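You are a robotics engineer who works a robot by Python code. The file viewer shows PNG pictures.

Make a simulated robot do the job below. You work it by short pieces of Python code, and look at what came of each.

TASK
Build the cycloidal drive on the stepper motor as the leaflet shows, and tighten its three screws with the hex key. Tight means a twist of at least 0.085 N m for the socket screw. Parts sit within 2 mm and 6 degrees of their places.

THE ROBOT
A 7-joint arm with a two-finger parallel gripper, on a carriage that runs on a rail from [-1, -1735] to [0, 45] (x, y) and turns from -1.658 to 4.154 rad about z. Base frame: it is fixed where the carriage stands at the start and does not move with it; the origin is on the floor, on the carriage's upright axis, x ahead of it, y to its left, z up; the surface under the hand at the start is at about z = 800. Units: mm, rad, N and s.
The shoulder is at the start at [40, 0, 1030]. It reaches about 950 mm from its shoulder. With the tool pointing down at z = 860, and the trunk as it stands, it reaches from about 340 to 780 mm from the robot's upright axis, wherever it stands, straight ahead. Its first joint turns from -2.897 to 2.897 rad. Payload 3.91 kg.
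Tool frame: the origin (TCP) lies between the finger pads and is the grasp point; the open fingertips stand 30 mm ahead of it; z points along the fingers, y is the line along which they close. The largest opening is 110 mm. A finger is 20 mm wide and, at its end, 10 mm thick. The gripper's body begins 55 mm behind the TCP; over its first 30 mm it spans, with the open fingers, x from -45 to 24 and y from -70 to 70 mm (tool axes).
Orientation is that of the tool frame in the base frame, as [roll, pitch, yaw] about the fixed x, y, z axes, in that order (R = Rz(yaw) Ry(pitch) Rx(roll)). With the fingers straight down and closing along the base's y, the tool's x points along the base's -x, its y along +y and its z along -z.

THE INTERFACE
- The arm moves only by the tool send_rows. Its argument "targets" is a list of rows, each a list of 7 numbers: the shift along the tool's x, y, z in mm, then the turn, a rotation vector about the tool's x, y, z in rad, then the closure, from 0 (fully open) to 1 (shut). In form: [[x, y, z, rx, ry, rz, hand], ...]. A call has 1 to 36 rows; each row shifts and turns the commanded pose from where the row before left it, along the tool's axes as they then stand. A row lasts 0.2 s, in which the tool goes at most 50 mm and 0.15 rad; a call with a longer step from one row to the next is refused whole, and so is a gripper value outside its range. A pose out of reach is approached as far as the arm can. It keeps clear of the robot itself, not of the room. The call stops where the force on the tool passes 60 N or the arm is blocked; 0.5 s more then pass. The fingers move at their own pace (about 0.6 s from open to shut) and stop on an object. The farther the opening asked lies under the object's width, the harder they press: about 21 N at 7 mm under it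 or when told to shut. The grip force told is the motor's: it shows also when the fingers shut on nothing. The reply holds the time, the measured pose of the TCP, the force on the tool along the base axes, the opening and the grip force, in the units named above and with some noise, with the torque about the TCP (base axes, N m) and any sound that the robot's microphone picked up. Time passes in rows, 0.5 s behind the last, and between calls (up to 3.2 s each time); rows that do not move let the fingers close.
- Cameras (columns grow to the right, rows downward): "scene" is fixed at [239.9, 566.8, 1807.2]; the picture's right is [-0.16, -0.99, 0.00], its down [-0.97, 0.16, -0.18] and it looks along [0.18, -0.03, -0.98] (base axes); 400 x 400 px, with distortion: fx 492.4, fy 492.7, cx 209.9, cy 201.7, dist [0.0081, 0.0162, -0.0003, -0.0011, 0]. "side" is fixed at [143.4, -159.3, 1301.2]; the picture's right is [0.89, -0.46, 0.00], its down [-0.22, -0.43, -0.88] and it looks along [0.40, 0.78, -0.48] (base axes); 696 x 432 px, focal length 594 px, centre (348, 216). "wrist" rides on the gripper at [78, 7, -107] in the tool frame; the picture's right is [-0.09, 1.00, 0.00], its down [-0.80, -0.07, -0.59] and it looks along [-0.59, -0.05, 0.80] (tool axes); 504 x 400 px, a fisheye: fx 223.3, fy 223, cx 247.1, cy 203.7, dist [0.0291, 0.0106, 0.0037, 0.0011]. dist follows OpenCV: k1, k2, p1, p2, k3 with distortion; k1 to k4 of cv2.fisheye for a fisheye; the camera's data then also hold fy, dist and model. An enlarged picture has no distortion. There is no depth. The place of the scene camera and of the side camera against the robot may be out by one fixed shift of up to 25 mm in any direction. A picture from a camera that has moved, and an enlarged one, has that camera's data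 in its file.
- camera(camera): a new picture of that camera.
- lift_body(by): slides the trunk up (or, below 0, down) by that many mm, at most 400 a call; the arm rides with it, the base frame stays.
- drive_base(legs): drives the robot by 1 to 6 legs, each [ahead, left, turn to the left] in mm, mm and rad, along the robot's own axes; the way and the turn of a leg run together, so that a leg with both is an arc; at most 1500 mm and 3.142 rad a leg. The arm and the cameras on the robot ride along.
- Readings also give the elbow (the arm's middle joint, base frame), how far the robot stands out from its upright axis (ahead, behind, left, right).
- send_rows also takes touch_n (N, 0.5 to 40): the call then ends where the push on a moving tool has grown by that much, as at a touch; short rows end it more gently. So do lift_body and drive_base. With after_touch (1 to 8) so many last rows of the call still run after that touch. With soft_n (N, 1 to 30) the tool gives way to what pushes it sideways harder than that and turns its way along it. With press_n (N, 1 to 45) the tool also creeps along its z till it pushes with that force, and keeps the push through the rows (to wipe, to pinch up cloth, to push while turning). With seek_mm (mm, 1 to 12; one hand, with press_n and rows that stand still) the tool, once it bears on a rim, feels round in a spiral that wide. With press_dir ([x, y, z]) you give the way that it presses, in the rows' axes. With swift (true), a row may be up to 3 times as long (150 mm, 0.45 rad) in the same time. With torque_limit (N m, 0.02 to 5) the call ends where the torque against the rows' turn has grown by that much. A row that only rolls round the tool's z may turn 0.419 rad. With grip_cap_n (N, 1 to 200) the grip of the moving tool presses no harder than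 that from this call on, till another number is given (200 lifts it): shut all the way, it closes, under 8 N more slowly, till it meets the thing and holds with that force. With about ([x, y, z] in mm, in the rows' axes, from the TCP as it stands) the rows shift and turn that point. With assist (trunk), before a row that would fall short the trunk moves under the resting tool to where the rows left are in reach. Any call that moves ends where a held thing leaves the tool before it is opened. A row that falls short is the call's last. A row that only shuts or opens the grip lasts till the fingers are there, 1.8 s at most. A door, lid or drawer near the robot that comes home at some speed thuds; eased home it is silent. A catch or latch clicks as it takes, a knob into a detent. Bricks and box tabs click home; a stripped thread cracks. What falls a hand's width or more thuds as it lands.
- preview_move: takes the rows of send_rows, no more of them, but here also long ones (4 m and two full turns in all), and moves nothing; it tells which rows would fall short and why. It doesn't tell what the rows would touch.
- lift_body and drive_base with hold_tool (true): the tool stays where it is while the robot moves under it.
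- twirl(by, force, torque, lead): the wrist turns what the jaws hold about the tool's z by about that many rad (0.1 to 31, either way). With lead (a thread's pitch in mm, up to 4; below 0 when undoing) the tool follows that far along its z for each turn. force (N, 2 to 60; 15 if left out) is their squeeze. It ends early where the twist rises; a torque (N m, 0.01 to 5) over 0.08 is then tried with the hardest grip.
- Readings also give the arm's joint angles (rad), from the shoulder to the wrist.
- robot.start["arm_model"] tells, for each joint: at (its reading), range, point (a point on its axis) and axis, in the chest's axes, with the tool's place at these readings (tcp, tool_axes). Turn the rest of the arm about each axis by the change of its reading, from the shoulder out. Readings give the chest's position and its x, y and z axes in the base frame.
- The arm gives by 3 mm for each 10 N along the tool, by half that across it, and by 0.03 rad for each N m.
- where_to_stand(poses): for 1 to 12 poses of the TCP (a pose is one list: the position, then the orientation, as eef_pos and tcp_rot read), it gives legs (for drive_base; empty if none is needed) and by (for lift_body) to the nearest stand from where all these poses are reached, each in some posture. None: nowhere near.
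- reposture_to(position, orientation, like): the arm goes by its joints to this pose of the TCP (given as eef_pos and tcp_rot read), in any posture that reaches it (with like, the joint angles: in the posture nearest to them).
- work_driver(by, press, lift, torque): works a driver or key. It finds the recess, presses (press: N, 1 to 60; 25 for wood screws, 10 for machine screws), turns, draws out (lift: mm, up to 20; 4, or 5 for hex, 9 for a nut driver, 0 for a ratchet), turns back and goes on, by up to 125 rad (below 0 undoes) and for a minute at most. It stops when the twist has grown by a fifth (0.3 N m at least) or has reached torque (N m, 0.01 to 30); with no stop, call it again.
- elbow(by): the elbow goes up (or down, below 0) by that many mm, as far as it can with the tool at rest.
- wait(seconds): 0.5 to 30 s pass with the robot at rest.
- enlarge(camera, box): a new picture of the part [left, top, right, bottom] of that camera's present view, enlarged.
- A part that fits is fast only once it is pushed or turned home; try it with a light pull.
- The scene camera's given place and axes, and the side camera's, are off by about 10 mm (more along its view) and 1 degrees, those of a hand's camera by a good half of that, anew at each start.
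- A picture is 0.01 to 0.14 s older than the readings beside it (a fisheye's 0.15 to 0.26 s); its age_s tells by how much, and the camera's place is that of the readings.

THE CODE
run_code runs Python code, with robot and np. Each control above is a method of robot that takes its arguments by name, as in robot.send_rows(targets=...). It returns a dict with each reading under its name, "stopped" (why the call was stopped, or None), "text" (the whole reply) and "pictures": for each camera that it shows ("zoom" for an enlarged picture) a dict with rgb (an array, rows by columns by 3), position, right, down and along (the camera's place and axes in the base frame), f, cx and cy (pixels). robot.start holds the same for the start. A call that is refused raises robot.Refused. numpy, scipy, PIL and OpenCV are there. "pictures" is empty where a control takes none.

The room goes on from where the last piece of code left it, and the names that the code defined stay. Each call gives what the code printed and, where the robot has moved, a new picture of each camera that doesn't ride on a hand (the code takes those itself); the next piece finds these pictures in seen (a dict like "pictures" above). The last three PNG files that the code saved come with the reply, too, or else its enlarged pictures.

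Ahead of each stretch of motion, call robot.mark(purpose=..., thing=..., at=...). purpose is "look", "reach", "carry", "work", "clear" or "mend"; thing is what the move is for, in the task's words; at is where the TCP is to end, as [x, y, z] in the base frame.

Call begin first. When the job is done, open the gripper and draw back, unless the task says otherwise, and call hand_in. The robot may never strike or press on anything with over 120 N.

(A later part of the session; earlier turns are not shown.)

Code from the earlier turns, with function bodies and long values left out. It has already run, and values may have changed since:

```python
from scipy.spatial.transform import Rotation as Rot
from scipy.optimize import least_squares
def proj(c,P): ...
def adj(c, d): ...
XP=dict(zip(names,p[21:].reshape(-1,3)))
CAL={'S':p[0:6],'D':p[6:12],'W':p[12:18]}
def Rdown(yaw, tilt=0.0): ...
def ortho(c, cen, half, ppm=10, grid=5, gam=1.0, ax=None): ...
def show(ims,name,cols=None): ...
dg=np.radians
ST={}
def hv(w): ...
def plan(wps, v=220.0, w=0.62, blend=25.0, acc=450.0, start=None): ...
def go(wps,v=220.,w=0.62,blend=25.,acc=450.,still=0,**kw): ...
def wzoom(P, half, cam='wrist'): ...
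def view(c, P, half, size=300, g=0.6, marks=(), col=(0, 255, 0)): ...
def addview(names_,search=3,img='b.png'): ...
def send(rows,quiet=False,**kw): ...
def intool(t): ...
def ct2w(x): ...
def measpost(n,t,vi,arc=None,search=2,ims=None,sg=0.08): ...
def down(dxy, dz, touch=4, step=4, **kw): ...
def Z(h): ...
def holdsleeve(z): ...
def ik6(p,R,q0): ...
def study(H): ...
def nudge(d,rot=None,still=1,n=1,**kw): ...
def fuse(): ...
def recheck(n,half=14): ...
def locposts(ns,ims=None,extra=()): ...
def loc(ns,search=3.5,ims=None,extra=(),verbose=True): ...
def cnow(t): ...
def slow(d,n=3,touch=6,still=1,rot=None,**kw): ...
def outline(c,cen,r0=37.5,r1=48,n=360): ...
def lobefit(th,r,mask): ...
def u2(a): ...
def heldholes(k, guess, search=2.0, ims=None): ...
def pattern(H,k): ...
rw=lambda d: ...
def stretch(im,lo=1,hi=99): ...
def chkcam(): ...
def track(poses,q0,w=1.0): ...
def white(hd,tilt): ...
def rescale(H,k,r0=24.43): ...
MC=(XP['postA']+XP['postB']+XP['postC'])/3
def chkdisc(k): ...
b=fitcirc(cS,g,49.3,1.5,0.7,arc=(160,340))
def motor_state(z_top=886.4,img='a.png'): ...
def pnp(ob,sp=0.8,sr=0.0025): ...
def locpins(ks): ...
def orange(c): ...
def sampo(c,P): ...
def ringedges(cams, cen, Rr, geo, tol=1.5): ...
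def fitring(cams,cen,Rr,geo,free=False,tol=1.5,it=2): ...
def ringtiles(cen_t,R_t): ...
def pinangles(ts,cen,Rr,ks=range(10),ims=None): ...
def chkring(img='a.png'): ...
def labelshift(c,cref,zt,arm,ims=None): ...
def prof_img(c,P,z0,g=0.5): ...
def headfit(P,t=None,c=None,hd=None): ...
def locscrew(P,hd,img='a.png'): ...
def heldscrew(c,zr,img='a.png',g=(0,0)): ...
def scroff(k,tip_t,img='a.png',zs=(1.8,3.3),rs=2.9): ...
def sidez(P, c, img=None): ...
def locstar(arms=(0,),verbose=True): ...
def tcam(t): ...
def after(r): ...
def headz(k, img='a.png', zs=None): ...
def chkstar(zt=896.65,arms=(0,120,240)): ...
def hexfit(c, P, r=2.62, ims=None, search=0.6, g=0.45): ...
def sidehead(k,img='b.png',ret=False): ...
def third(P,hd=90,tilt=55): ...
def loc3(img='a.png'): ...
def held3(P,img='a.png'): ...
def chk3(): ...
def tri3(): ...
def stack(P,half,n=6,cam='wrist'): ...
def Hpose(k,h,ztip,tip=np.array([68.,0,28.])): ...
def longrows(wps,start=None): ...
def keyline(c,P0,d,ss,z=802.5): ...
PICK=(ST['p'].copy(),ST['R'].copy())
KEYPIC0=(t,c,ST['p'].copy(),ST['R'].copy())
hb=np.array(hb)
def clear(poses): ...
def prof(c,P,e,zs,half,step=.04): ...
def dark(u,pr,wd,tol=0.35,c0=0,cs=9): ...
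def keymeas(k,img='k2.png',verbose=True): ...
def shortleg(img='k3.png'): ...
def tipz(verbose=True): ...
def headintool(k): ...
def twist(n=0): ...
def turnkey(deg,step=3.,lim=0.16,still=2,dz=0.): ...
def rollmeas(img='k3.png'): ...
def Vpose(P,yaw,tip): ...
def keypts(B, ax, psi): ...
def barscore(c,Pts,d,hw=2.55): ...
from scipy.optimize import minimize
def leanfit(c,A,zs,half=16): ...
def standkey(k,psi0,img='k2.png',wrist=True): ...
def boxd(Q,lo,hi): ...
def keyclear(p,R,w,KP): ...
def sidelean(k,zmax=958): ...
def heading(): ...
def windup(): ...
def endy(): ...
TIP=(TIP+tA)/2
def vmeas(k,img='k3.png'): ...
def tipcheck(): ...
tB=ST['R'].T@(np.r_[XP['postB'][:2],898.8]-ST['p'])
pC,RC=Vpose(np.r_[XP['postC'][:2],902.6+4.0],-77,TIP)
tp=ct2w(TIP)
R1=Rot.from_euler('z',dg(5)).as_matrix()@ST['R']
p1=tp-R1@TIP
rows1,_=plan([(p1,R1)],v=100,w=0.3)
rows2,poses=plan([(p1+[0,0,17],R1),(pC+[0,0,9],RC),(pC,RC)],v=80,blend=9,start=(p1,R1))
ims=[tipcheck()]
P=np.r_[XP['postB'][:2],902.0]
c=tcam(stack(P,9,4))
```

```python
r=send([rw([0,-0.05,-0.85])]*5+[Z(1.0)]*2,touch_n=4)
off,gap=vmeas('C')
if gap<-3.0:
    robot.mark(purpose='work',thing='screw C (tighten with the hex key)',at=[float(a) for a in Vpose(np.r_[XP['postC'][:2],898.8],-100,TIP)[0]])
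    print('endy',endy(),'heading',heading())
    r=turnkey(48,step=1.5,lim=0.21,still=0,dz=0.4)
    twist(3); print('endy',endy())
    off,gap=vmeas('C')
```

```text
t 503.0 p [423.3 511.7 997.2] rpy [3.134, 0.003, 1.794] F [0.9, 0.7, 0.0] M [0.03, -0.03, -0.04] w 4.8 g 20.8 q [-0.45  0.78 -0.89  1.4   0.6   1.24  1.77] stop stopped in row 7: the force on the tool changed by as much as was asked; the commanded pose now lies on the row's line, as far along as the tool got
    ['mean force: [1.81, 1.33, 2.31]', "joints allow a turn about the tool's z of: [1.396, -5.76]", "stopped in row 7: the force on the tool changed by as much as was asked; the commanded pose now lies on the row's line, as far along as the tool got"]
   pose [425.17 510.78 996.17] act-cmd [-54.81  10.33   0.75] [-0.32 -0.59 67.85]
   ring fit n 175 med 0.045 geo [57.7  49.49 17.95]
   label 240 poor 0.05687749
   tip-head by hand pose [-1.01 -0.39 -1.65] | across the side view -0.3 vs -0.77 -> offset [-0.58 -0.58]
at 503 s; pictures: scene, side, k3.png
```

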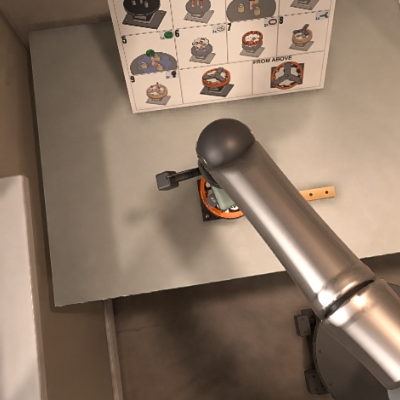

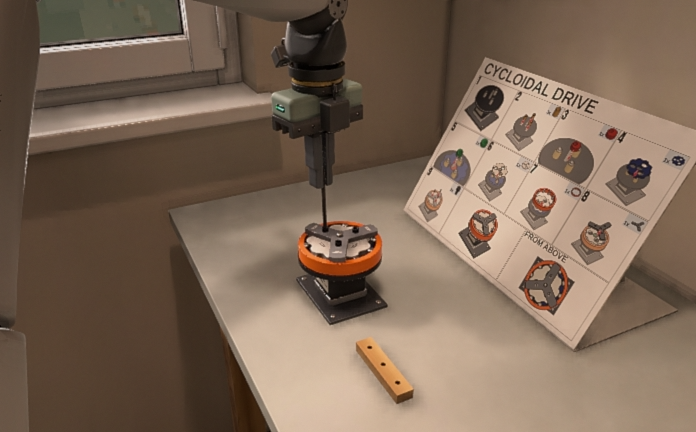

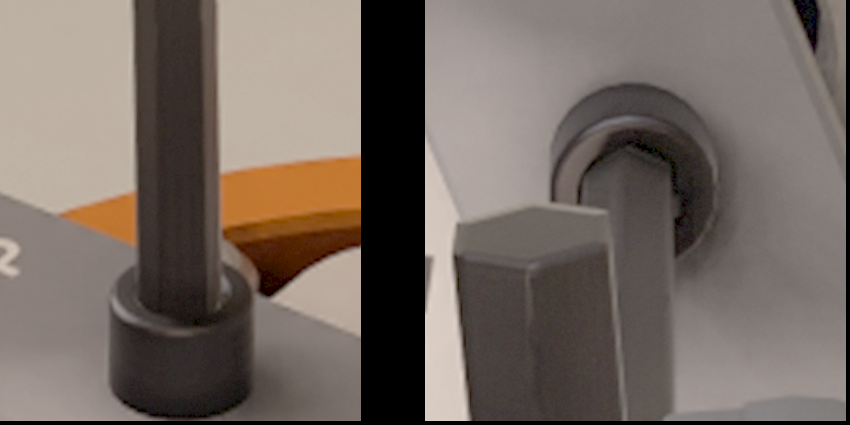

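```python
r=send([rw([0.8,0.4,-0.5])]+[rw([0,0,-0.8])]*3+[Z(1.0)]*2,touch_n=6)
off,gap=vmeas('C')
if gap<-3.0:
    robot.mark(purpose='work',thing='screw C (tighten with the hex key)',at=[float(a) for a in Vpose(np.r_[XP['postC'][:2],898.8],-100,TIP)[0]])
    print('endy',endy(),'heading',heading())
    r=turnkey(48,step=1.5,lim=0.21,still=0,dz=0.4)
    twist(3); print('endy',endy())
    off,gap=vmeas('C')
```

```text
t 504.3 p [427.1 511.6 996. ] rpy [3.134, 0.003, 1.794] F [0.3, 0.2, -0.2] M [0.06, -0.05, 0.06] w 4.8 g 20.8 q [-0.45  0.78 -0.88  1.4   0.6   1.24  1.77] stop None
    ['mean force: [0.46, 0.01, -0.11]', "joints allow a turn about the tool's z of: [1.396, -5.76]"]
   pose [425.98 510.14 997.  ] act-cmd [-54.66  10.25   4.49] [-0.33 -0.56 67.88]
   ring fit n 172 med 0.045 geo [57.7  49.49 17.95]
   label 240 poor 0.06411743
   tip-head by hand pose [-0.79 -0.32 -2.91] | across the side view -0.32 vs -0.6 -> offset [-0.54 -0.43]
at 504 s; pictures: scene, side, k3.png
```

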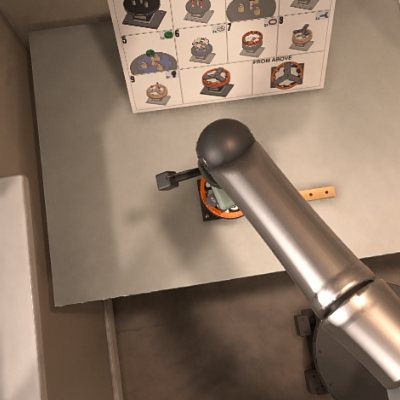

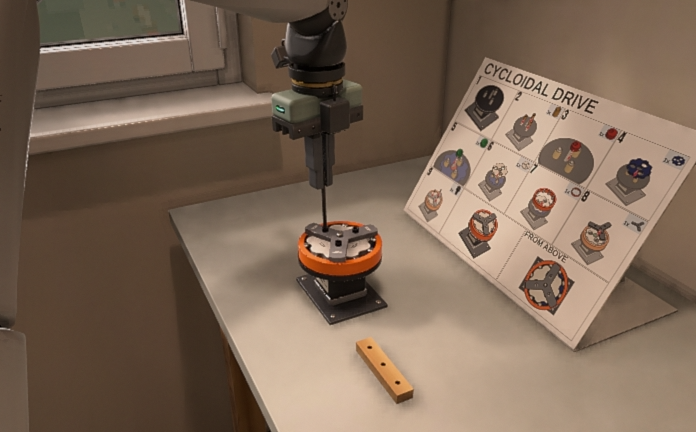

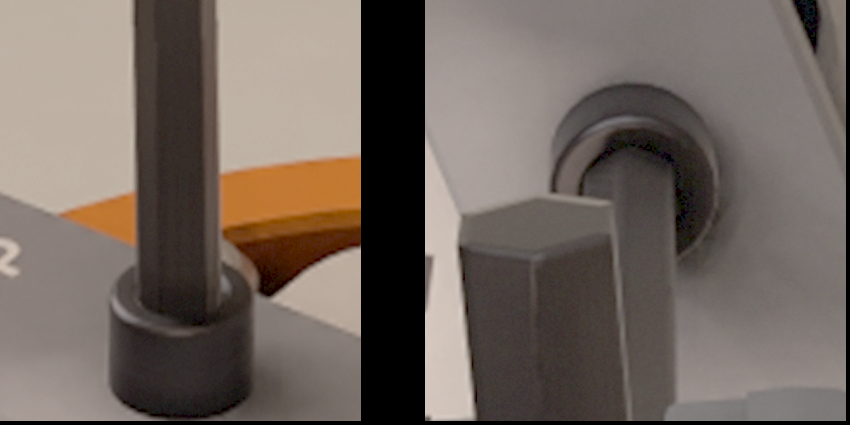

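```python
robot.mark(purpose='work',thing='screw C (tighten with the hex key)',at=[float(a) for a in Vpose(np.r_[XP['postC'][:2],898.8],-100,TIP)[0]])
print('endy',endy(),'heading',heading())
ax=ST['R'].T@np.array([0,0,-1.])
rows=[[float(a) for a in np.r_[ax*0.55,ax*dg(1.5),1.0]]]*2+[[float(a) for a in np.r_[0,0,0,ax*dg(1.5),1.0]]]*28
r=send(rows,about=[float(a) for a in TIP],torque_limit=0.2)
twist(3); print('endy',endy())
off,gap=vmeas('C')
```

```text
endy -0.22000000000007214 heading -77.22316152954659
t 509.8 p [428.2 512.1 994.2] rpy [3.134, 0.003, 1.474] F [0.0, -1.1, 0.6] M [0.0, 0.01, 0.11] w 4.7 g 20.7 q [-0.47  0.81 -0.94  1.39  0.65  1.26  2.07] stop stopped in row 14: the torque grew by the amount asked; the commanded pose is now the measured one
    ["joints allow a turn about the tool's z of: [1.047, -6.109]", 'stopped in row 14: the torque grew by the amount asked; the commanded pose is now the measured one']
   pose [428.14 510.59 994.85] act-cmd [-54.21  14.65   3.48] [-0.33 -0.62 94.52]
   twist [0.11 0.14 0.1  0.12] mean 0.116 | M [0.02 0.02 0.12] F [ 0.28 -0.6   0.22] rxF [-0.06 -0.03  0.  ] w 4.7 g 21.2 heading -95.6
endy -1.0400000000000547
   ring fit n 175 med 0.04 geo [57.7  49.49 17.95]
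   label 240 poor 0.31289834
   tip-head by hand pose [ 0.14 -0.28 -4.43] | across the side view -0.04 vs 0.24 -> offset [-0.12 -0.17]
at 511 s; pictures: scene, side, k3.png
```

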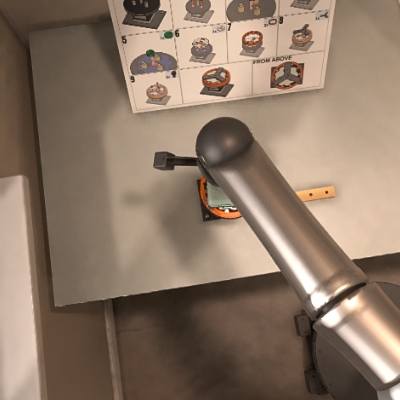

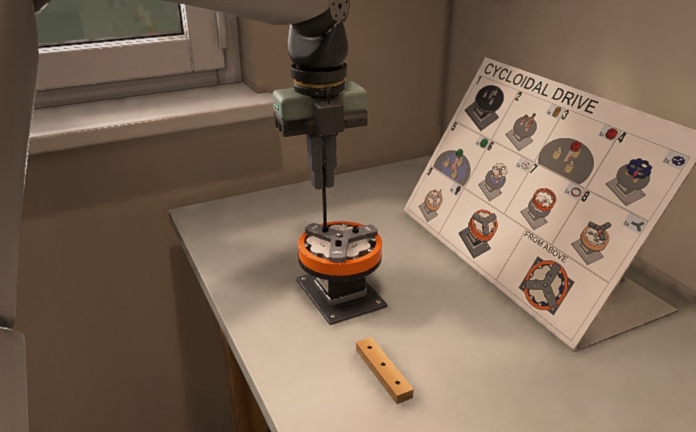

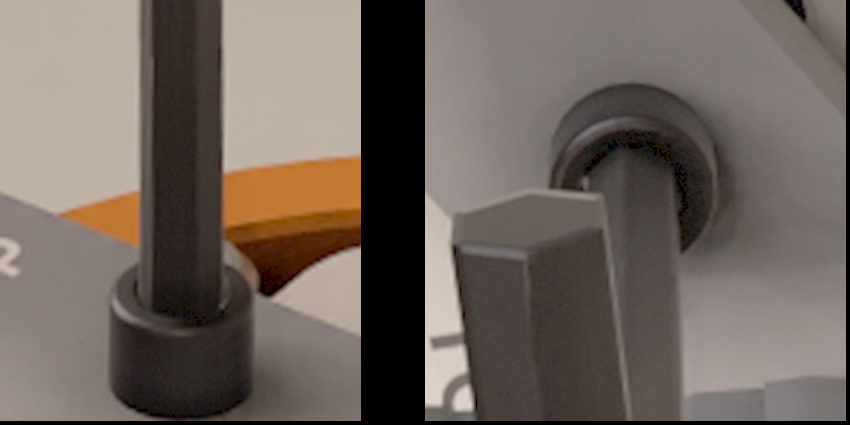

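```python
r=turnkey(3.2,step=1.6,lim=0.15,still=0)
twist(3); print('endy',endy())
ims=[sidehead(k,ret=True) for k in 'AB']; show(ims,'k2.png')
```

```text
t 512.0 p [430.1 513.1 994.7] rpy [3.138, 0.011, 1.42] F [-1.0, -2.8, 2.7] M [0.03, 0.06, 0.18] w 4.7 g 21.3 q [-0.47  0.82 -0.95  1.38  0.66  1.28  2.12] stop None
    ["joints allow a turn about the tool's z of: [1.047, -6.109]"]
   pose [428.27 511.59 993.97] act-cmd [-54.08  15.98   2.61] [-0.4  -0.26 94.7 ]
   twist [0.18 0.21 0.17 0.13] mean 0.172 | M [0.01 0.05 0.17] F [-0.8  -1.98  3.09] rxF [-0.21  0.08 -0.01] w 4.8 g 20.8 heading -98.6
endy -1.3600000000000478
   side: head A top 902.38 miss [ 0.07 -0.03]
   side: head B top 900.96 miss [-1.24  0.63]
at 513 s; pictures: scene, side, k2.png
```

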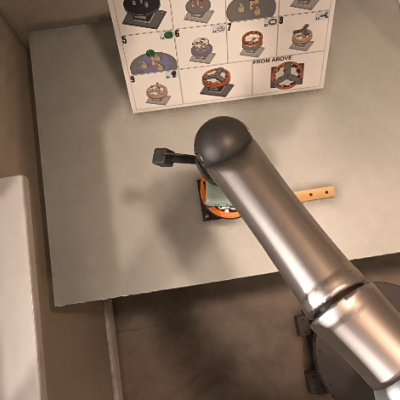

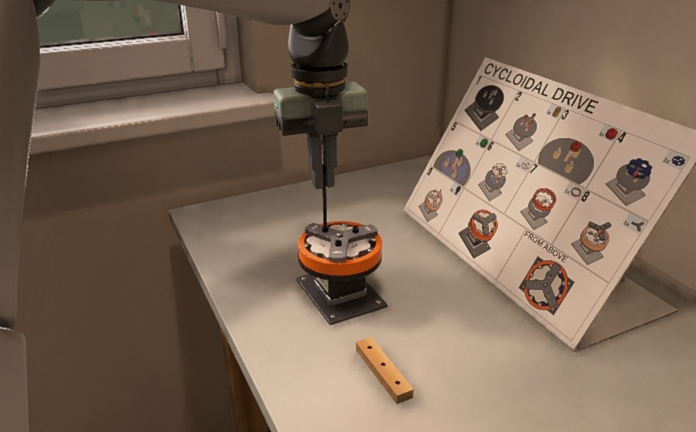

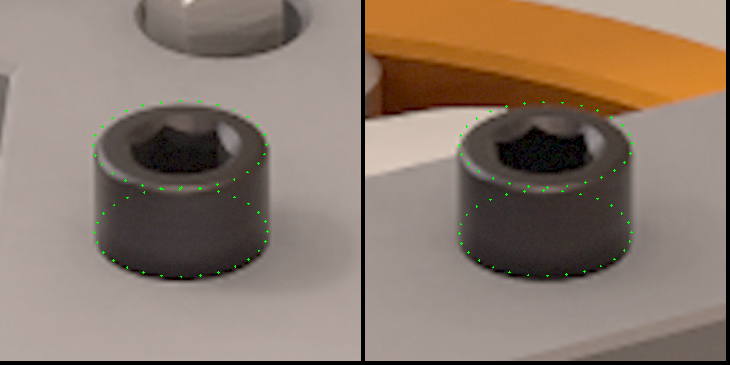

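```python
fuse(); tp=ct2w(TIP)
robot.mark(purpose='reach',thing='hex key (change to the side grip to lay it back)',at=[401,511,966])
R1=Rdown(dg(-92),dg(4.0)); print(R1@np.array([0,0,-1.]),R1[:,0])
rv=Rot.from_matrix(ST['R'].T@R1).as_rotvec(); sh=ST['R'].T@np.array([0,0,0.4])
rows=[[*[float(a) for a in sh/3],*[float(a) for a in rv/3],1.0]]*3+[Z(1.0)]+[Z(hv(w)) for w in (8,12,17,23,32,50,80,80)]
r=send(rows,about=[float(a) for a in TIP])
locstar((0,120))
A=np.r_[XP['postC'][:2],900.3]
cd=adj(stack(A+[0,0,50],62,2,'side'),CAL['D']); cw=tcam(stack(A+[0,0,62],50,2))
def fitkey(cams,A,x0,span=(3,3,12),tz=897.9):
    def pose(x):
        ax=np.array([np.tan(dg(x[0])),np.tan(dg(x[1])),1]); ax/=np.linalg.norm(ax); return A+[x[3],x[4],0]-ax*(A[2]-tz+x[5]),ax,x[2]
    def sc(x):
        B,ax,psi=pose(x); L,S,s=keypts(B,ax,psi); return sum(barscore(c,L,ax)+2*barscore(c,S,s) for c in cams)
    G=[(sc([a,b,p,0,0,0]),a,b,p) for a in np.arange(x0[0]-span[0],x0[0]+span[0]+.1,.4) for b in np.arange(x0[1]-span[1],x0[1]+span[1]+.1,.4) for p in np.arange(x0[2]-span[2],x0[2]+span[2]+.1,3)]
    G.sort(reverse=True); bs=[minimize(lambda x:-sc(x)+6*(x[3]**2+x[4]**2)+2*x[5]**2,[*g[1:],0,0,0],method='Nelder-Mead',options={'initial_simplex':np.array([*g[1:],0,0,0])+np.vstack([np.zeros(6),np.diag([.3,.3,2,.3,.3,.4])]),'maxfev':400}) for g in G[:4]]
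    b=min(bs,key=lambda o:o.fun); B,ax,psi=pose(b.x); L,S,s=keypts(B,ax,psi); print('   fit',np.round(b.x,2),'score',round(-b.fun,1),'others',[(np.round(o.x[:3],1).tolist(),round(-o.fun,1)) for o in bs]); return B,ax,s,L,S
KB,KA,KS,L,S=fitkey([cd,cw],A,(0,4,88),(6,3,9))
show([view(cd,A+[0,0,52],58,440,0.6,[L,S]),view(cw,A+[0,0,65],45,440,0.6,[L,S])],'k2.png')
```

```text
[0.   0.07 1.  ] [ 0.03  1.   -0.07]
t 516.1 p [430.8 518.3 994.8] rpy [3.141, 0.064, 1.53] F [0.4, -0.2, -0.6] M [0.0, 0.01, 0.04] w 79.7 g 0.0 q [-0.46  0.84 -0.93  1.32  0.61  1.33  2.05] stop None
    ['mean force: [0.06, -0.22, -0.22]', "joints allow a turn about the tool's z of: [1.047, -5.934]"]
   pose [429.25 516.85 995.12] act-cmd [-58.77  21.63   3.89] [-0.26 -0.55 94.39]
   ring fit n 202 med 0.046 geo [57.7  49.49 17.95]
   label 120 poor 0.82022357
   tool [428.73 517.72 994.05] minus readings [-1.3   0.14 -0.91] ring centre [0.82 0.51] tips z 964.11
   fit [ 2.09  6.81 86.64 -0.04 -0.02 -0.4 ] score 49.9 others [([0.7, 3.9, 91.1], np.float64(48.4)), ([0.7, 4.3, 91.4], np.float64(46.5)), ([0.8, 4.0, 91.2], np.float64(48.2)), ([2.1, 6.8, 86.6], np.float64(49.9))]
at 516 s; pictures: scene, side, k2.png
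```

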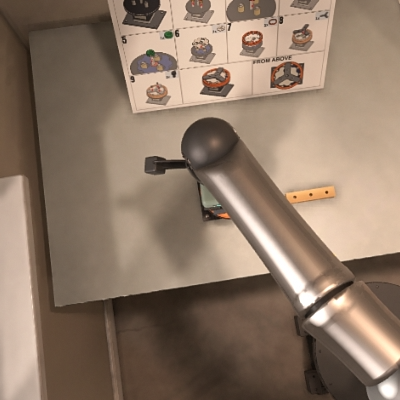

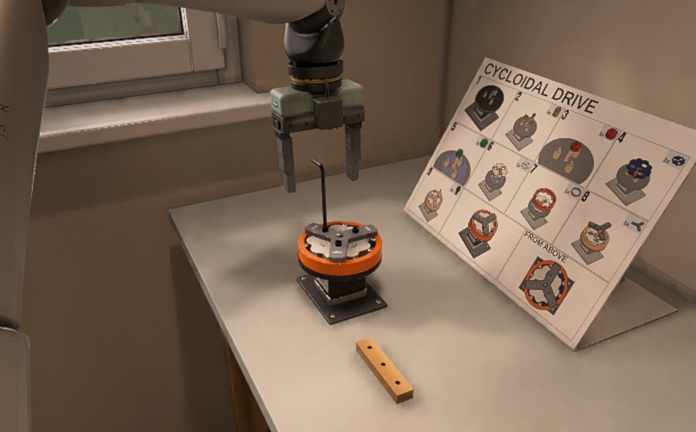

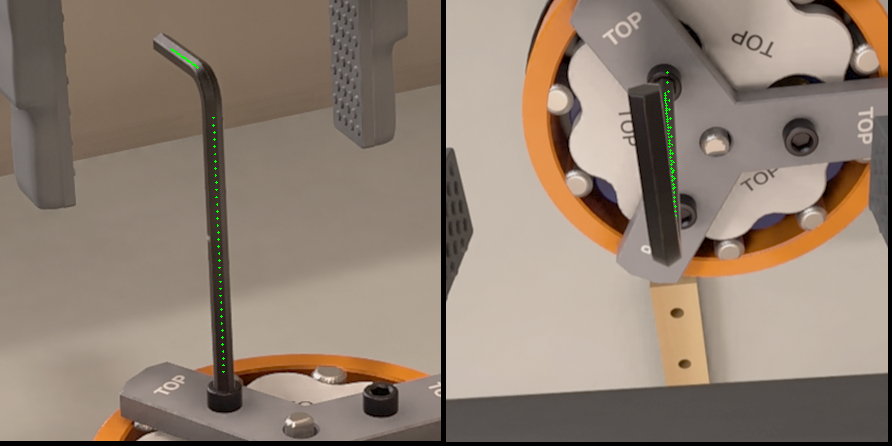

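```python
def vcam(c,P,half,size):
    P=np.array(P,float); d=P-c['position']; d/=np.linalg.norm(d); e1=np.cross(c['down'],d); e1/=np.linalg.norm(e1); e2=np.cross(d,e1); dist=np.linalg.norm(P-c['position'])
    return {'position':c['position'],'right':e1,'down':e2,'along':d,'f':dist*size/2/half,'cx':size/2,'cy':size/2}
def kmodel(x,tz=897.9):
    ax=np.array([np.tan(dg(x[0])),np.tan(dg(x[1])),1]); ax/=np.linalg.norm(ax); B=A-ax*(A[2]-tz); L,S,s=keypts(B,ax,x[2]); return B,ax,s,L,S,B+91*ax+32.7*s
vd=vcam(cd,A+[0,0,52],58,440); vw=vcam(cw,A+[0,0,65],45,440)
def f(x):
    B,ax,s,L,S,E=kmodel(x); bend=B+91*ax+2.2*s-2.2*ax
    return np.r_[proj(vd,E)[0]-[159,41],0.6*(proj(vw,E)[0]-[197,91]),2*(proj(vd,B+70*ax)[0][0]-213.5),0.6*(proj(vw,bend)[0][0]-220)]
o=least_squares(f,[0.7,4,91]); print(o.x,o.fun)
KB,KA,KS,L,S=fitkey([cd,cw],A,o.x,(.4,.4,1.5))
B,ax,s,L2,S2,E=kmodel(o.x)
hexe=np.array([E+2.7*(np.cos(t)*ax+np.sin(t)*np.cross(ax,s)) for t in np.arange(6)*np.pi/3])
show([view(cd,A+[0,0,72],32,500,0.6,[L2,S2,hexe]),view(cw,A+[0,0,80],26,500,0.6,[L2,S2,hexe])],'k2.png')
```

```text
[ 0.54  3.98 89.88] [ 1.63  7.89 -0.15 -0.07  0.   -0.  ]
   fit [ 0.11  3.25 89.4   0.02 -0.01  0.25] score 52.2 others [([0.9, 4.5, 91.8], np.float64(46.4)), ([0.8, 4.1, 91.5], np.float64(47.0)), ([0.1, 3.2, 89.4], np.float64(52.2)), ([0.6, 3.6, 90.9], np.float64(48.5))]
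at 516 s; pictures: k2.png
```

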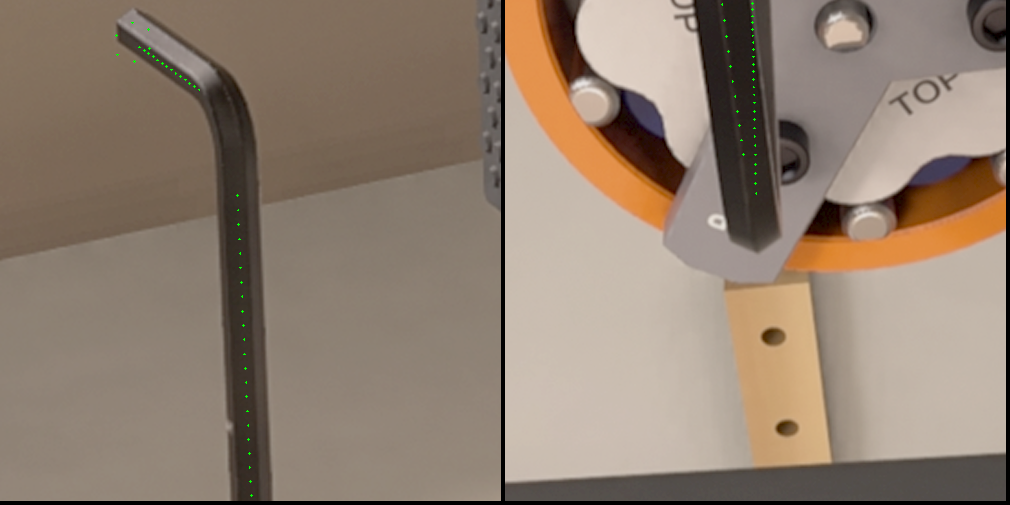

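```python
KB,KA,KS,L,S,E=kmodel([0.4,3.7,89.8],898.5)
KP=np.array([KB+KA*t for t in np.arange(0,93,2.)]+[KB+KA*92+KS*t for t in np.arange(0,34,2.)])
Rh=np.stack([-KA,KS,np.cross(-KA,KS)],1); TH=np.array([67.,0,26.2]); ph=KB-Rh@TH; print(ph,Rh)
p0,R0=ST['p'].copy(),ST['R'].copy()
wps=[(ph-Rh[:,2]*16,Rh,hv(80)),(ph,Rh,hv(26))]
rows,poses=plan(wps,v=130,w=0.58,blend=12); w_=80; mn=99
hb=hb[:-2]
for (p,R),row in zip(poses,rows):
    tw=110*(1-row[6]); wprev=w_; w_=tw; kc=keyclear(p,R,min(w_,wprev),KP); cl=clear([(p,R)])[0]; mn=min(mn,kc.min(),cl[1]); print(np.round(p),round(min(w_,wprev)),kc,np.round(cl))
pv_=robot.preview_move(targets=rows)['text']; print(pv_, mn)
print(np.round(track(poses,ST['q'])[::3],2))
show([np.zeros((4,4,3),np.uint8)],'a.png')
```

```text
[402.17 510.48 965.54] [[-0.01  0.    1.  ]
 [-0.06  1.   -0.  ]
 [-1.   -0.06 -0.01]]
[428. 518. 994.] 80 [36.7 37.2 52.4 92.3] [163.  60.  28.]
[426. 517. 992.] 80 [34.3 37.1 49.7 89.6] [160.  57.  28.]
[424. 517. 991.] 80 [30.9 37.  47.1 87. ] [158.  55.  28.]
[421. 516. 989.] 80 [27.2 37.  45.  85. ] [156.  53.  28.]
[419. 516. 988.] 80 [23.  37.  43.5 83.5] [154.  51.  28.]
[417. 516. 986.] 80 [18.4 37.  42.6 82.6] [153.  50.  28.]
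[415. 515. 985.] 80 [13.4 37.  42.4 82.4] [151.  48.  28.]
[412. 515. 983.] 80 [ 8.4 37.2 42.9 83.1] [151.  48.  28.]
[410. 515. 982.] 80 [ 4.1 37.6 44.1 84.6] [150.  47.  28.]
[408. 514. 980.] 80 [ 0.9 38.1 46.  87. ] [150.  47.  28.]
[406. 514. 979.] 80 [-1.7 38.8 48.6 90.2] [138.  47.  28.]
[403. 513. 977.] 80 [-2.7 39.5 51.9 94.3] [124.  47.  28.]
[401. 513. 976.] 80 [-2.7 40.1 55.8 99.1] [111.  47.  28.]
[399. 513. 974.] 80 [ -2.7  40.7  60.2 104.5] [98. 48. 28.]
[397. 512. 973.] 80 [ -0.1  41.   65.1 110.3] [87. 49. 28.]
[394. 512. 971.] 80 [  3.3  41.2  70.5 116.4] [76. 49. 28.]
[392. 512. 970.] 80 [  6.3  41.1  76.1 122.7] [67. 50. 28.]
[390. 511. 968.] 80 [  9.3  40.6  81.9 129. ] [59. 51. 28.]
[388. 511. 967.] 80 [ 14.   39.8  87.9 130.8] [51. 52. 29.]
[394. 511. 966.] 26 [ 11.   11.1  83.7 123.8] [45. 52. 29.]
[402. 510. 966.] 26 [ 10.3  10.3  75.5 115.5] [45. 52. 29.]
every row is in reach -2.7
[[-0.47  0.85 -0.94  1.32  0.59  1.32  2.05  0.  ]
 [-0.61  0.89 -1.01  1.36  0.4   1.23  1.97  0.  ]
 [-0.76  0.95 -1.09  1.44  0.23  1.09  1.91  0.  ]
 [-0.9   1.03 -1.16  1.56  0.06  0.93  1.87  0.  ]
 [-1.04  1.15 -1.25  1.69 -0.08  0.74  1.86  0.  ]
 [-1.16  1.32 -1.33  1.83 -0.21  0.52  1.87  0.  ]
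 [-1.27  1.57 -1.43  1.96 -0.29  0.26  1.91  0.  ]]
at 516 s; pictures: scene, side, a.png
```

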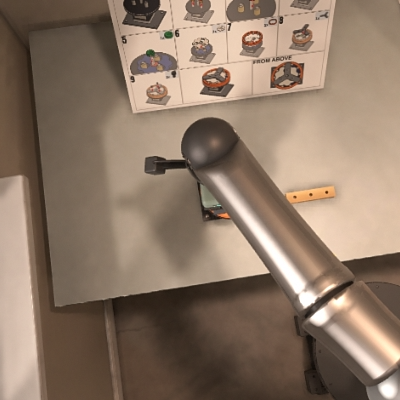

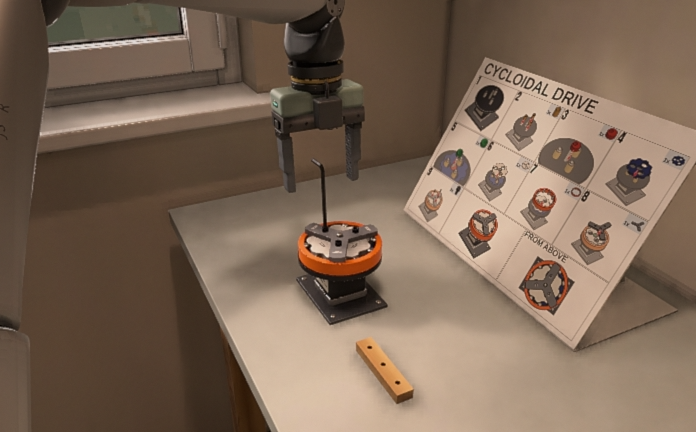

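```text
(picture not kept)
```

```python
Rm=Rot.from_matrix([R0,Rh]).mean().as_matrix(); best=[]
for dx in (0,-10,-20,-30):
  for dz in (-10,0,10):
    for wo in (80,96):
        mid=(p0+ph-Rh[:,2]*16)/2+[dx,0,dz]
        wps=[(mid,Rm,hv(wo)),(ph-Rh[:,2]*16,Rh,hv(wo)),(ph,Rh,hv(26))]
        rows,poses=plan(wps,v=130,w=0.58,blend=14); w_=80; mn=99
        for (p,R),row in zip(poses[:-2],rows[:-2]):
            tw=110*(1-row[6]); wprev=w_; w_=tw; mn=min(mn,keyclear(p,R,min(w_,wprev),KP).min())
        best.append((dx,dz,wo,mn,len(rows)))
print(np.array(best))
ok=[b for b in best if b[3]>=9]; b=min(ok,key=lambda b:np.hypot(b[0],b[1])+b[2]*.1); print(b)
mid=(p0+ph-Rh[:,2]*16)/2+[b[0],0,b[1]]
wps=[(mid,Rm,hv(b[2])),(ph-Rh[:,2]*16,Rh,hv(b[2])),(ph,Rh,hv(26))]
rows,poses=plan(wps,v=130,w=0.58,blend=14); w_=80
for (p,R),row in zip(poses,rows):
    tw=110*(1-row[6]); wprev=w_; w_=tw; print(np.round(p),round(min(w_,wprev)),keyclear(p,R,min(w_,wprev),KP),np.round(clear([(p,R)])[0]))
show([np.zeros((4,4,3),np.uint8)],'a.png')
```

```text
[[  0.  -10.   80.   -2.7  21. ]
 [  0.  -10.   96.    1.2  21. ]
 [  0.    0.   80.   -2.7  21. ]
 [  0.    0.   96.    2.3  21. ]
 [  0.   10.   80.   -2.7  21. ]
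 [  0.   10.   96.    3.3  21. ]
 [-10.  -10.   80.   -2.7  21. ]
 [-10.  -10.   96.   -2.5  21. ]
 [-10.    0.   80.   -2.7  21. ]
 [-10.    0.   96.   -0.5  21. ]
 [-10.   10.   80.   -2.7  21. ]
 [-10.   10.   96.    1.2  21. ]
 [-20.  -10.   80.   -2.7  21. ]
 [-20.  -10.   96.   -2.7  21. ]
 [-20.    0.   80.   -2.7  21. ]
 [-20.    0.   96.   -2.7  21. ]
 [-20.   10.   80.   -2.7  21. ]
 [-20.   10.   96.   -2.5  21. ]
 [-30.  -10.   80.   -2.7  21. ]
 [-30.  -10.   96.   -2.7  21. ]
 [-30.    0.   80.   -2.7  21. ]
 [-30.    0.   96.   -2.7  21. ]
 [-30.   10.   80.   -2.7  21. ]
 [-30.   10.   96.   -2.7  21. ]]
Traceback (most recent call last):
  File "code180", line 12, in <module>
    ok=[b for b in best if b[3]>=9]; b=min(ok,key=lambda b:np.hypot(b[0],b[1])+b[2]*.1); print(b)
                                       ~~~^^^^^^^^^^^^^^^^^^^^^^^^^^^^^^^^^^^^^^^^^^^^^
ValueError: min() iterable argument is empty
at 516 s; pictures: none, as the robot has not moved
```

```python
best=[]
def trial(dx,dy,dz,wo,verbose=False):
    mid=(p0+ph-Rh[:,2]*12)/2+[dx,dy,dz]
    wps=[(mid,Rm,hv(wo)),(ph-Rh[:,2]*12,Rh,hv(wo)),(ph,Rh,hv(26))]
    rows,poses=plan(wps,v=130,w=0.58,blend=14); w_=80; mn=99
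    for i,((p,R),row) in enumerate(zip(poses,rows)):
        tw=110*(1-row[6]); wprev=w_; w_=tw; kc=keyclear(p,R,min(w_,wprev),KP); mn=min(mn,kc.min())
        if verbose: print(np.round(p),round(min(w_,wprev)),kc,np.round(clear([(p,R)])[0]))
    return mn,wps
for dx in (0,8):
  for dy in (0,10,20):
    for dz in (-12,0):
      for wo in (80,96): best.append((dx,dy,dz,wo,trial(dx,dy,dz,wo)[0]))
print(np.array(best))
ok=[b for b in best if b[4]>=9]; b=min(ok,key=lambda b:np.linalg.norm(b[:3])+b[3]*.1); print(b)
mn,wps=trial(*b[:4],True)
show([np.zeros((4,4,3),np.uint8)],'a.png')
```

```text
[[  0.    0.  -12.   80.   -2.7]
 [  0.    0.  -12.   96.    2.1]
 [  0.    0.    0.   80.   -2.7]
 [  0.    0.    0.   96.    3.5]
 [  0.   10.  -12.   80.    1.6]
 [  0.   10.  -12.   96.    8.7]
 [  0.   10.    0.   80.    0.8]
 [  0.   10.    0.   96.    8.4]
 [  0.   20.  -12.   80.    8.4]
 [  0.   20.  -12.   96.   10.3]
 [  0.   20.    0.   80.    5.7]
 [  0.   20.    0.   96.   10.3]
 [  8.    0.  -12.   80.   -2.7]
 [  8.    0.  -12.   96.    4.4]
 [  8.    0.    0.   80.   -2.5]
 [  8.    0.    0.   96.    4.8]
 [  8.   10.  -12.   80.    3.2]
 [  8.   10.  -12.   96.   10.1]
 [  8.   10.    0.   80.    1.8]
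 [  8.   10.    0.   96.    9.5]
 [  8.   20.  -12.   80.    8.9]
 [  8.   20.  -12.   96.   10.3]
 [  8.   20.    0.   80.    6.6]
 [  8.   20.    0.   96.   10.3]]
(8, 10, 0, 96, np.float64(9.5))
[428. 518. 994.] 80 [37.1 36.8 52.4 92.4] [163.  60.  28.]
[427. 519. 992.] 96 [43.6 43.7 49.7 89.7] [160.  57.  28.]
[426. 519. 991.] 96 [41.3 42.4 47.2 87.2] [158.  55.  28.]
[425. 520. 989.] 96 [38.5 41.  45.1 85.1] [156.  53.  28.]
[424. 521. 988.] 96 [35.2 39.5 43.5 83.5] [154.  51.  28.]
[423. 521. 986.] 96 [31.8 37.9 42.4 82.4] [153.  50.  28.]
[421. 522. 985.] 96 [28.7 36.3 41.8 82. ] [151.  48.  28.]
[420. 523. 983.] 96 [26.1 34.6 41.8 82.2] [151.  48.  28.]
[419. 523. 982.] 96 [24.  33.2 42.3 83.2] [150.  47.  28.]
[418. 524. 980.] 96 [22.2 32.  43.3 84.8] [150.  47.  28.]
[415. 523. 979.] 96 [19.1 33.  45.1 87.2] [139.  47.  28.]
[412. 522. 977.] 96 [15.8 35.  47.7 90.5] [125.  47.  28.]
[410. 520. 976.] 96 [13.  37.1 51.  94.5] [112.  47.  28.]
[407. 519. 974.] 96 [10.8 39.3 55.  99.3] [99. 48. 28.]
[404. 517. 973.] 96 [  9.5  41.2  59.6 104.7] [88. 48. 28.]
[401. 516. 971.] 96 [  9.8  43.   64.7 110.6] [77. 49. 28.]
[398. 514. 970.] 96 [ 11.4  44.4  70.3 116.9] [68. 50. 28.]
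[395. 513. 968.] 96 [ 13.7  45.3  76.3 123.4] [60. 51. 28.]
[392. 512. 967.] 96 [ 16.6  45.9  82.6 126.2] [52. 52. 29.]
[395. 511. 966.] 26 [ 10.7  10.8  82.7 122.9] [45. 52. 29.]
[402. 510. 966.] 26 [ 10.3  10.3  75.5 115.5] [45. 52. 29.]
at 516 s; pictures: a.png
```

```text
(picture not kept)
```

```python
r=go(wps,v=125,w=0.56,blend=14,still=3)
fuse()
KB2,KA2,KS2=standkey('C',90)
for t_ in (57,77): print('key in tool',ST['R'].T@(KB2+t_*KA2-ST['p']))
print('short leg in tool',ST['R'].T@KS2)
```

```text
t 521.1 p [401.5 509.6 964.3] rpy [-1.673, 1.503, -1.675] F [-0.2, 1.2, 0.6] M [-0.02, 0.02, 0.03] w 26.3 g 0.0 q [-1.24  1.64 -1.45  1.97 -0.31  0.19  1.93] stop None
    ['mean force: [0.29, -0.09, -0.04]', "joints allow a turn about the tool's z of: [2.269, -5.76]"]
   pose [401.12 509.17 966.21] act-cmd [-81.62 -13.31   3.25] [-0.29 -0.35 94.39]
   err [-1.05 -1.3   0.67] [-0.14  0.04  0.02]
   inliers 23 head -0.04 9.44
   inliers 25 head 0.88 9.6
   lean [ 0.81  4.33  0.01 -0.02] rms 0.019 short leg 89.0 off 0.0 score 9.2 bend at [429.2 512.9 989.3]
key in tool [ 9.07  1.52 27.36]
key in tool [-10.93   1.69  27.5 ]
short leg in tool [0.01 1.   0.01]
at 521 s; pictures: scene, side, k2.png
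```

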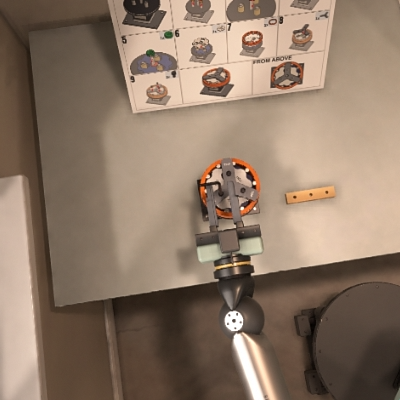

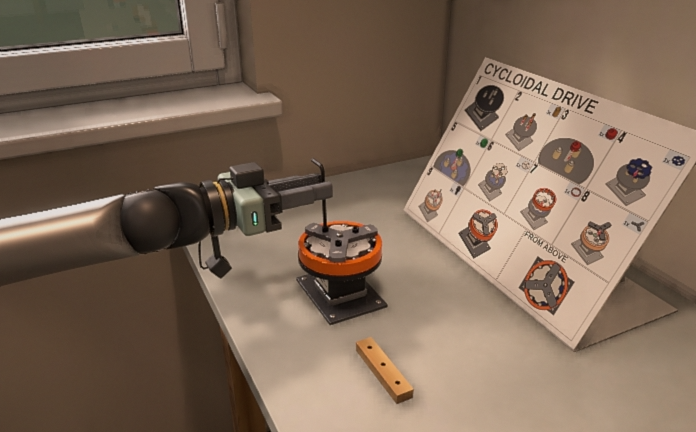

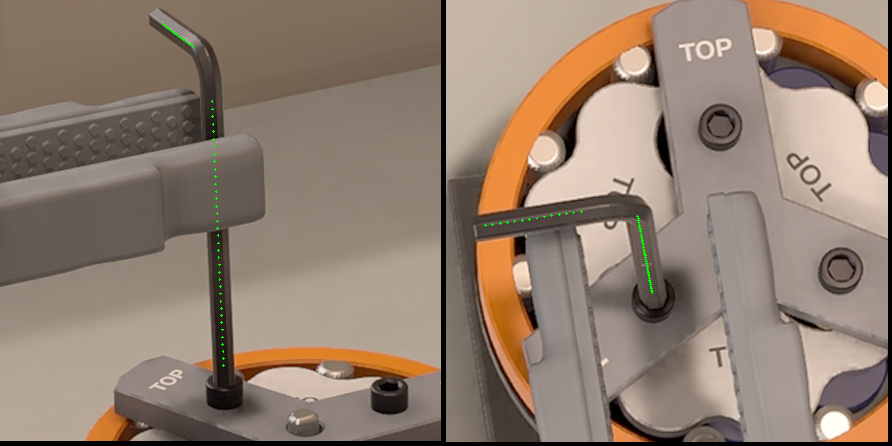

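```python
Kp=KB2+77*KA2; cs=adj(stack(Kp,30,3,'scene'),CAL['S'])
im=ortho(cs,Kp,20,14,2,0.8,(ST['R'][:,1]*-1,ST['R'][:,2])); show([im],'k2.png')
```

```text
at 521 s; pictures: k2.png
```

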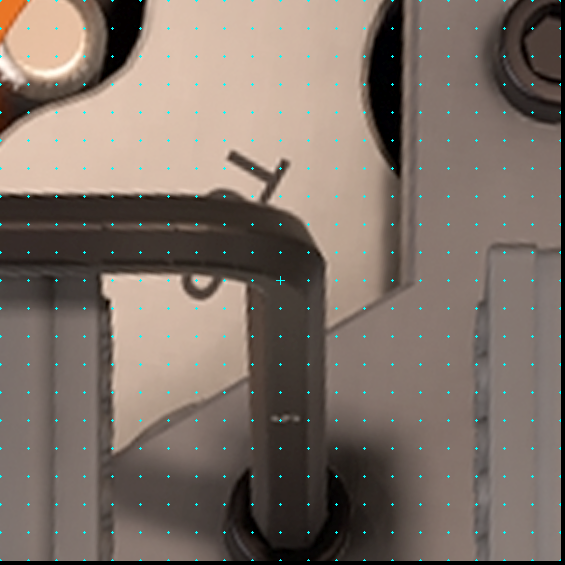

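```python
r=send([Z(hv(w)) for w in (16,12,8.5)]+[Z(1.0)]*3)
print(r['width'])
if 4.5<r['width']<5.6:
    robot.mark(purpose='carry',thing='hex key (back to its place on the table)',at=[337.2,238.9,830.0])
    r=send([rw(KA2*2.5)]+[rw(KA2*5)]*2+[Z(1.0)]*2,touch_n=8)
fuse(); TIP=np.array([66.5,0,27.0])
t=stack(ct2w([35,0,27]),48,2); c=tcam(t)
im=ortho(c,ct2w([35,0,27]),(16,42),6,5,0.5,(ST['R'][:,1],ST['R'][:,0]))
t0,c0,pp,RR=KEYPIC0; im0=ortho(c0,pp+RR@np.array([35,0,27.]),(16,42),6,5,0.5,(RR[:,1],RR[:,0]))
cd=adj(wzoom(ct2w([25,0,27]),62,'side'),CAL['D'])
show([im,im0,view(cd,ct2w([25,0,27]),58,500,0.6)],'k2.png')
```

```text
t 522.6 p [401.5 509.7 964.3] rpy [-1.673, 1.504, -1.675] F [-0.4, -1.0, 0.2] M [-0.01, -0.01, -0.02] w 5.1 g 20.7 q [-1.24  1.64 -1.45  1.97 -0.31  0.19  1.93] stop None
    ['mean force: [-0.1, -0.07, 0.08]', "joints allow a turn about the tool's z of: [2.269, -5.76]"]
   pose [401.04 509.21 966.19] act-cmd [-81.7  -13.27   3.24] [-0.3  -0.33 94.4 ]
5.1
t 523.8 p [402.7 512.6 978. ] rpy [-1.676, 1.501, -1.678] F [0.2, 0.1, -0.1] M [0.01, 0.02, 0.0] w 5.1 g 21.2 q [-1.24  1.61 -1.47  1.97 -0.33  0.19  1.91] stop None
    ['mean force: [-0.18, 0.29, -0.2]', "joints allow a turn about the tool's z of: [2.269, -5.76]"]
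   pose [402.44 511.36 978.82] act-cmd [-81.23 -10.78   3.41] [-0.37 -0.37 94.42]
at 524 s; pictures: scene, side, k2.png
```

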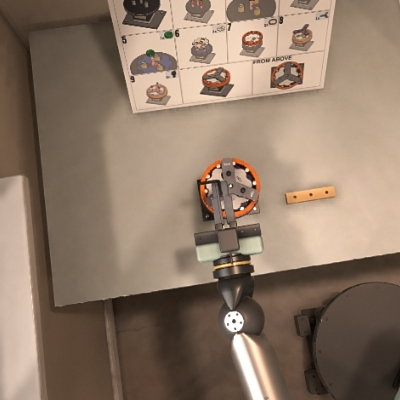

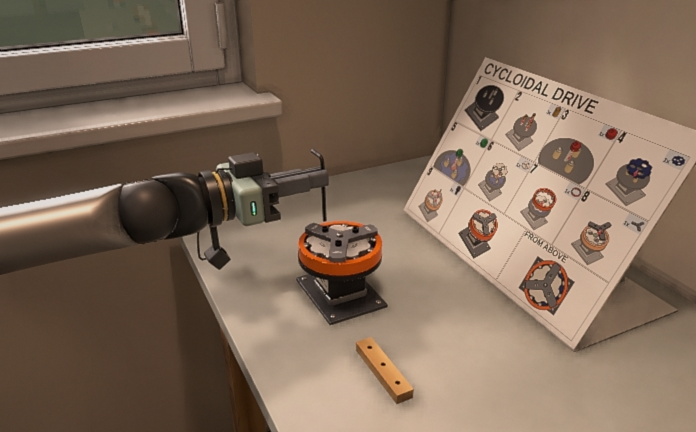

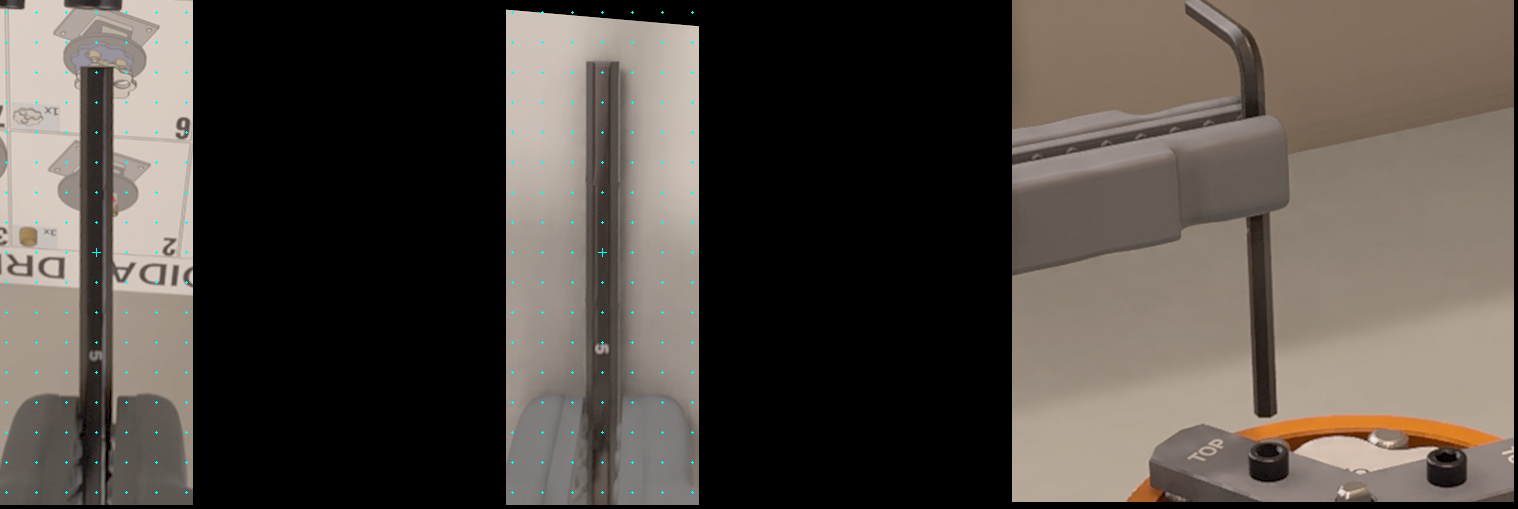

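```python
TIP=np.array([65.9,0,27.0]); hb=np.vstack([hb,TIP,[-26,33,27]])
Pp=np.array([337.1,239.6,829.4]); Rp=PICK[1]
p0,R0=ST['p'].copy(),ST['R'].copy()
wps=[(p0+[-4,-6,18],None),(np.array([380,420,996.]),Rdown(dg(-5),dg(86))),(Pp+[0,0,46],Rp),(Pp+[0,0,7],Rp)]
rows,poses=plan(wps,v=180,w=0.55,blend=28); cl=clear(poses)
for (p,R),a in zip(poses,cl): print(np.round(p),np.round(p+R@TIP),np.round(a))
pv_=robot.preview_move(targets=rows)['text']; print(pv_)
if pv_.startswith('every') and cl[1:,1].min()>12 and cl[:,0].min()>5:
    r=go(wps,v=180,w=0.55,blend=28,still=2)
    loc(['bh1','bh2','bh3']); print(ST['p'],'tip',ct2w(TIP),'rot err',np.degrees(Rot.from_matrix(ST['R']@Rp.T).as_rotvec()))
    t=wzoom(ct2w([20,8,27]),55); show([t['rgb']],'k2.png')
```

```text
[401. 509. 986.] [427. 504. 920.] [65. 17. 30.]
[395. 490. 996.] [421. 486. 930.] [77. 27. 30.]
[387. 455. 996.] [411. 452. 929.] [80. 26. 30.]
[381. 423. 995.] [402. 421. 927.] [84. 29. 30.]
[377. 409. 989.] [395. 410. 920.] [84. 33. 30.]
[375. 399. 982.] [387. 403. 912.] [85. 39. 30.]
[372. 388. 975.] [380. 396. 904.] [88. 48. 30.]
[370. 377. 967.] [373. 389. 897.] [92. 58. 30.]
[367. 367. 960.] [366. 383. 891.] [91. 67. 30.]
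[365. 356. 953.] [360. 376. 885.] [85. 76. 30.]
[362. 345. 946.] [354. 370. 880.] [80. 85. 30.]
[360. 335. 939.] [348. 364. 875.] [75. 89. 23.]
[357. 324. 932.] [343. 358. 871.] [71. 90. 23.]
[355. 313. 925.] [339. 352. 867.] [67. 92. 23.]
[352. 303. 918.] [334. 345. 863.] [63. 95. 23.]
[350. 292. 910.] [331. 339. 860.] [ 60. 101.  23.]
[347. 281. 903.] [328. 332. 857.] [ 57. 107.  23.]
[344. 271. 896.] [325. 325. 855.] [ 55. 109.   7.]
[342. 260. 889.] [323. 318. 852.] [ 52. 109.   7.]
[339. 249. 882.] [321. 311. 850.] [ 50. 112.   7.]
[337. 241. 870.] [320. 304. 842.] [ 40. 111.   7.]
[337. 240. 845.] [320. 303. 818.] [ 15. 101.   7.]
[337. 240. 836.] [320. 303. 809.] [ 6. 98.  7.]
every row is in reach
t 529.0 p [336.9 238.9 834.1] rpy [-3.14, -0.002, 1.829] F [-0.9, -0.1, -0.9] M [-0.04, 0.0, -0.02] w 5.1 g 21.4 q [-0.05  0.48 -0.53  2.36  0.59  0.43  1.24] stop None
    ['mean force: [0.29, 0.21, -0.71]', "joints allow a turn about the tool's z of: [2.269, -5.934]"]
   pose [336.51 238.13 833.32] act-cmd [ 119.19 -371.4    -0.45] [-0.05 -0.32 94.37]
   err [-0.59 -1.47 -3.08] [ 0.21  0.21 -0.06]
   bh1 [-1.07 -1.4 ] 3.37 0.002 
   bh2 [-1.11 -1.22] 3.36 0.002 
   bh3 [-1.12 -1.14] 3.36 0.001 
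   pnp [ 0.05  0.1  -0.02] [ 0.76 -0.44 -0.83] res 0.31
[337.33 239.23 833.66] tip [320.5  303.06 806.93] rot err [0.27 0.15 0.02]
at 529 s; pictures: scene, side, k2.png
```

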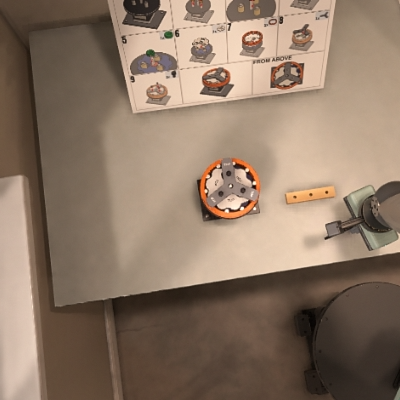

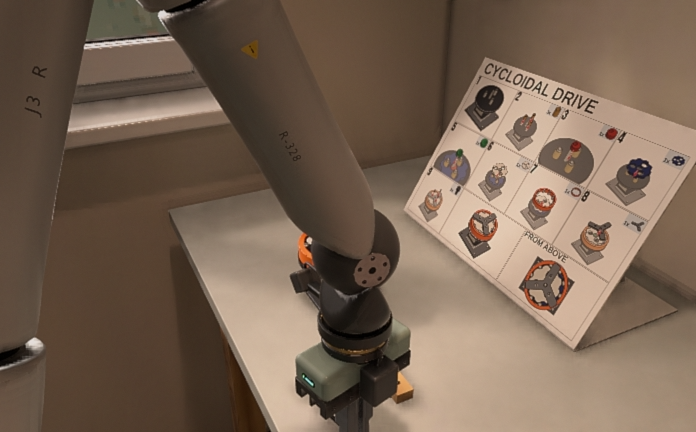

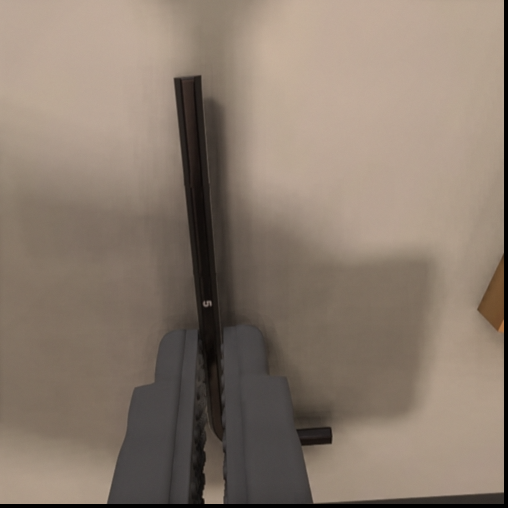

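```python
r=send([rw([0,0,-1.4])]*2+[rw([0,0,-0.7])]*4+[Z(1.0)]*2,touch_n=2.2)
loc(['bh1','bh2','bh3']); print(ST['p'],'tip',ct2w(TIP))
Mz=np.r_[MC[:2],892.]; cs=adj(stack(Mz,68,4,'scene'),CAL['S'])
ims=[]
for k in 'ABC':
    P=np.r_[XP['post'+k][:2],902.0]; c=adj(stack(P,12,6,'scene'),CAL['S']); ims.append(stretch(ortho(c,P,6,20,0,0.45),1,80))
show([ortho(cs,Mz,66,5,0,0.8)],'k2.png'); show(ims,'k3.png')
```

```text
t 530.7 p [335.4 238.5 830.4] rpy [-3.14, -0.002, 1.829] F [0.5, 0.0, 1.5] M [0.0, -0.04, 0.0] w 5.1 g 20.9 q [-0.04  0.48 -0.52  2.36  0.61  0.42  1.22] stop None
    ['mean force: [0.4, 0.2, 1.07]', "joints allow a turn about the tool's z of: [2.269, -5.934]"]
   pose [335.41 238.04 830.73] act-cmd [ 118.12 -371.52    2.55] [-0.11 -0.39 94.35]
   bh1 [-0.21 -0.28] 3.41 0.003 
   bh2 [-0.21 -0.59] 3.41 0.003 
   bh3 [-0.26 -0.97] 3.41 0.002 
   pnp [ 0.02  0.03 -0.03] [ 1.14 -0.98  0.72] res 0.56
[336.53 238.64 829.54] tip [319.78 302.47 802.76]
at 531 s; pictures: scene, side, k2.png, k3.png
```

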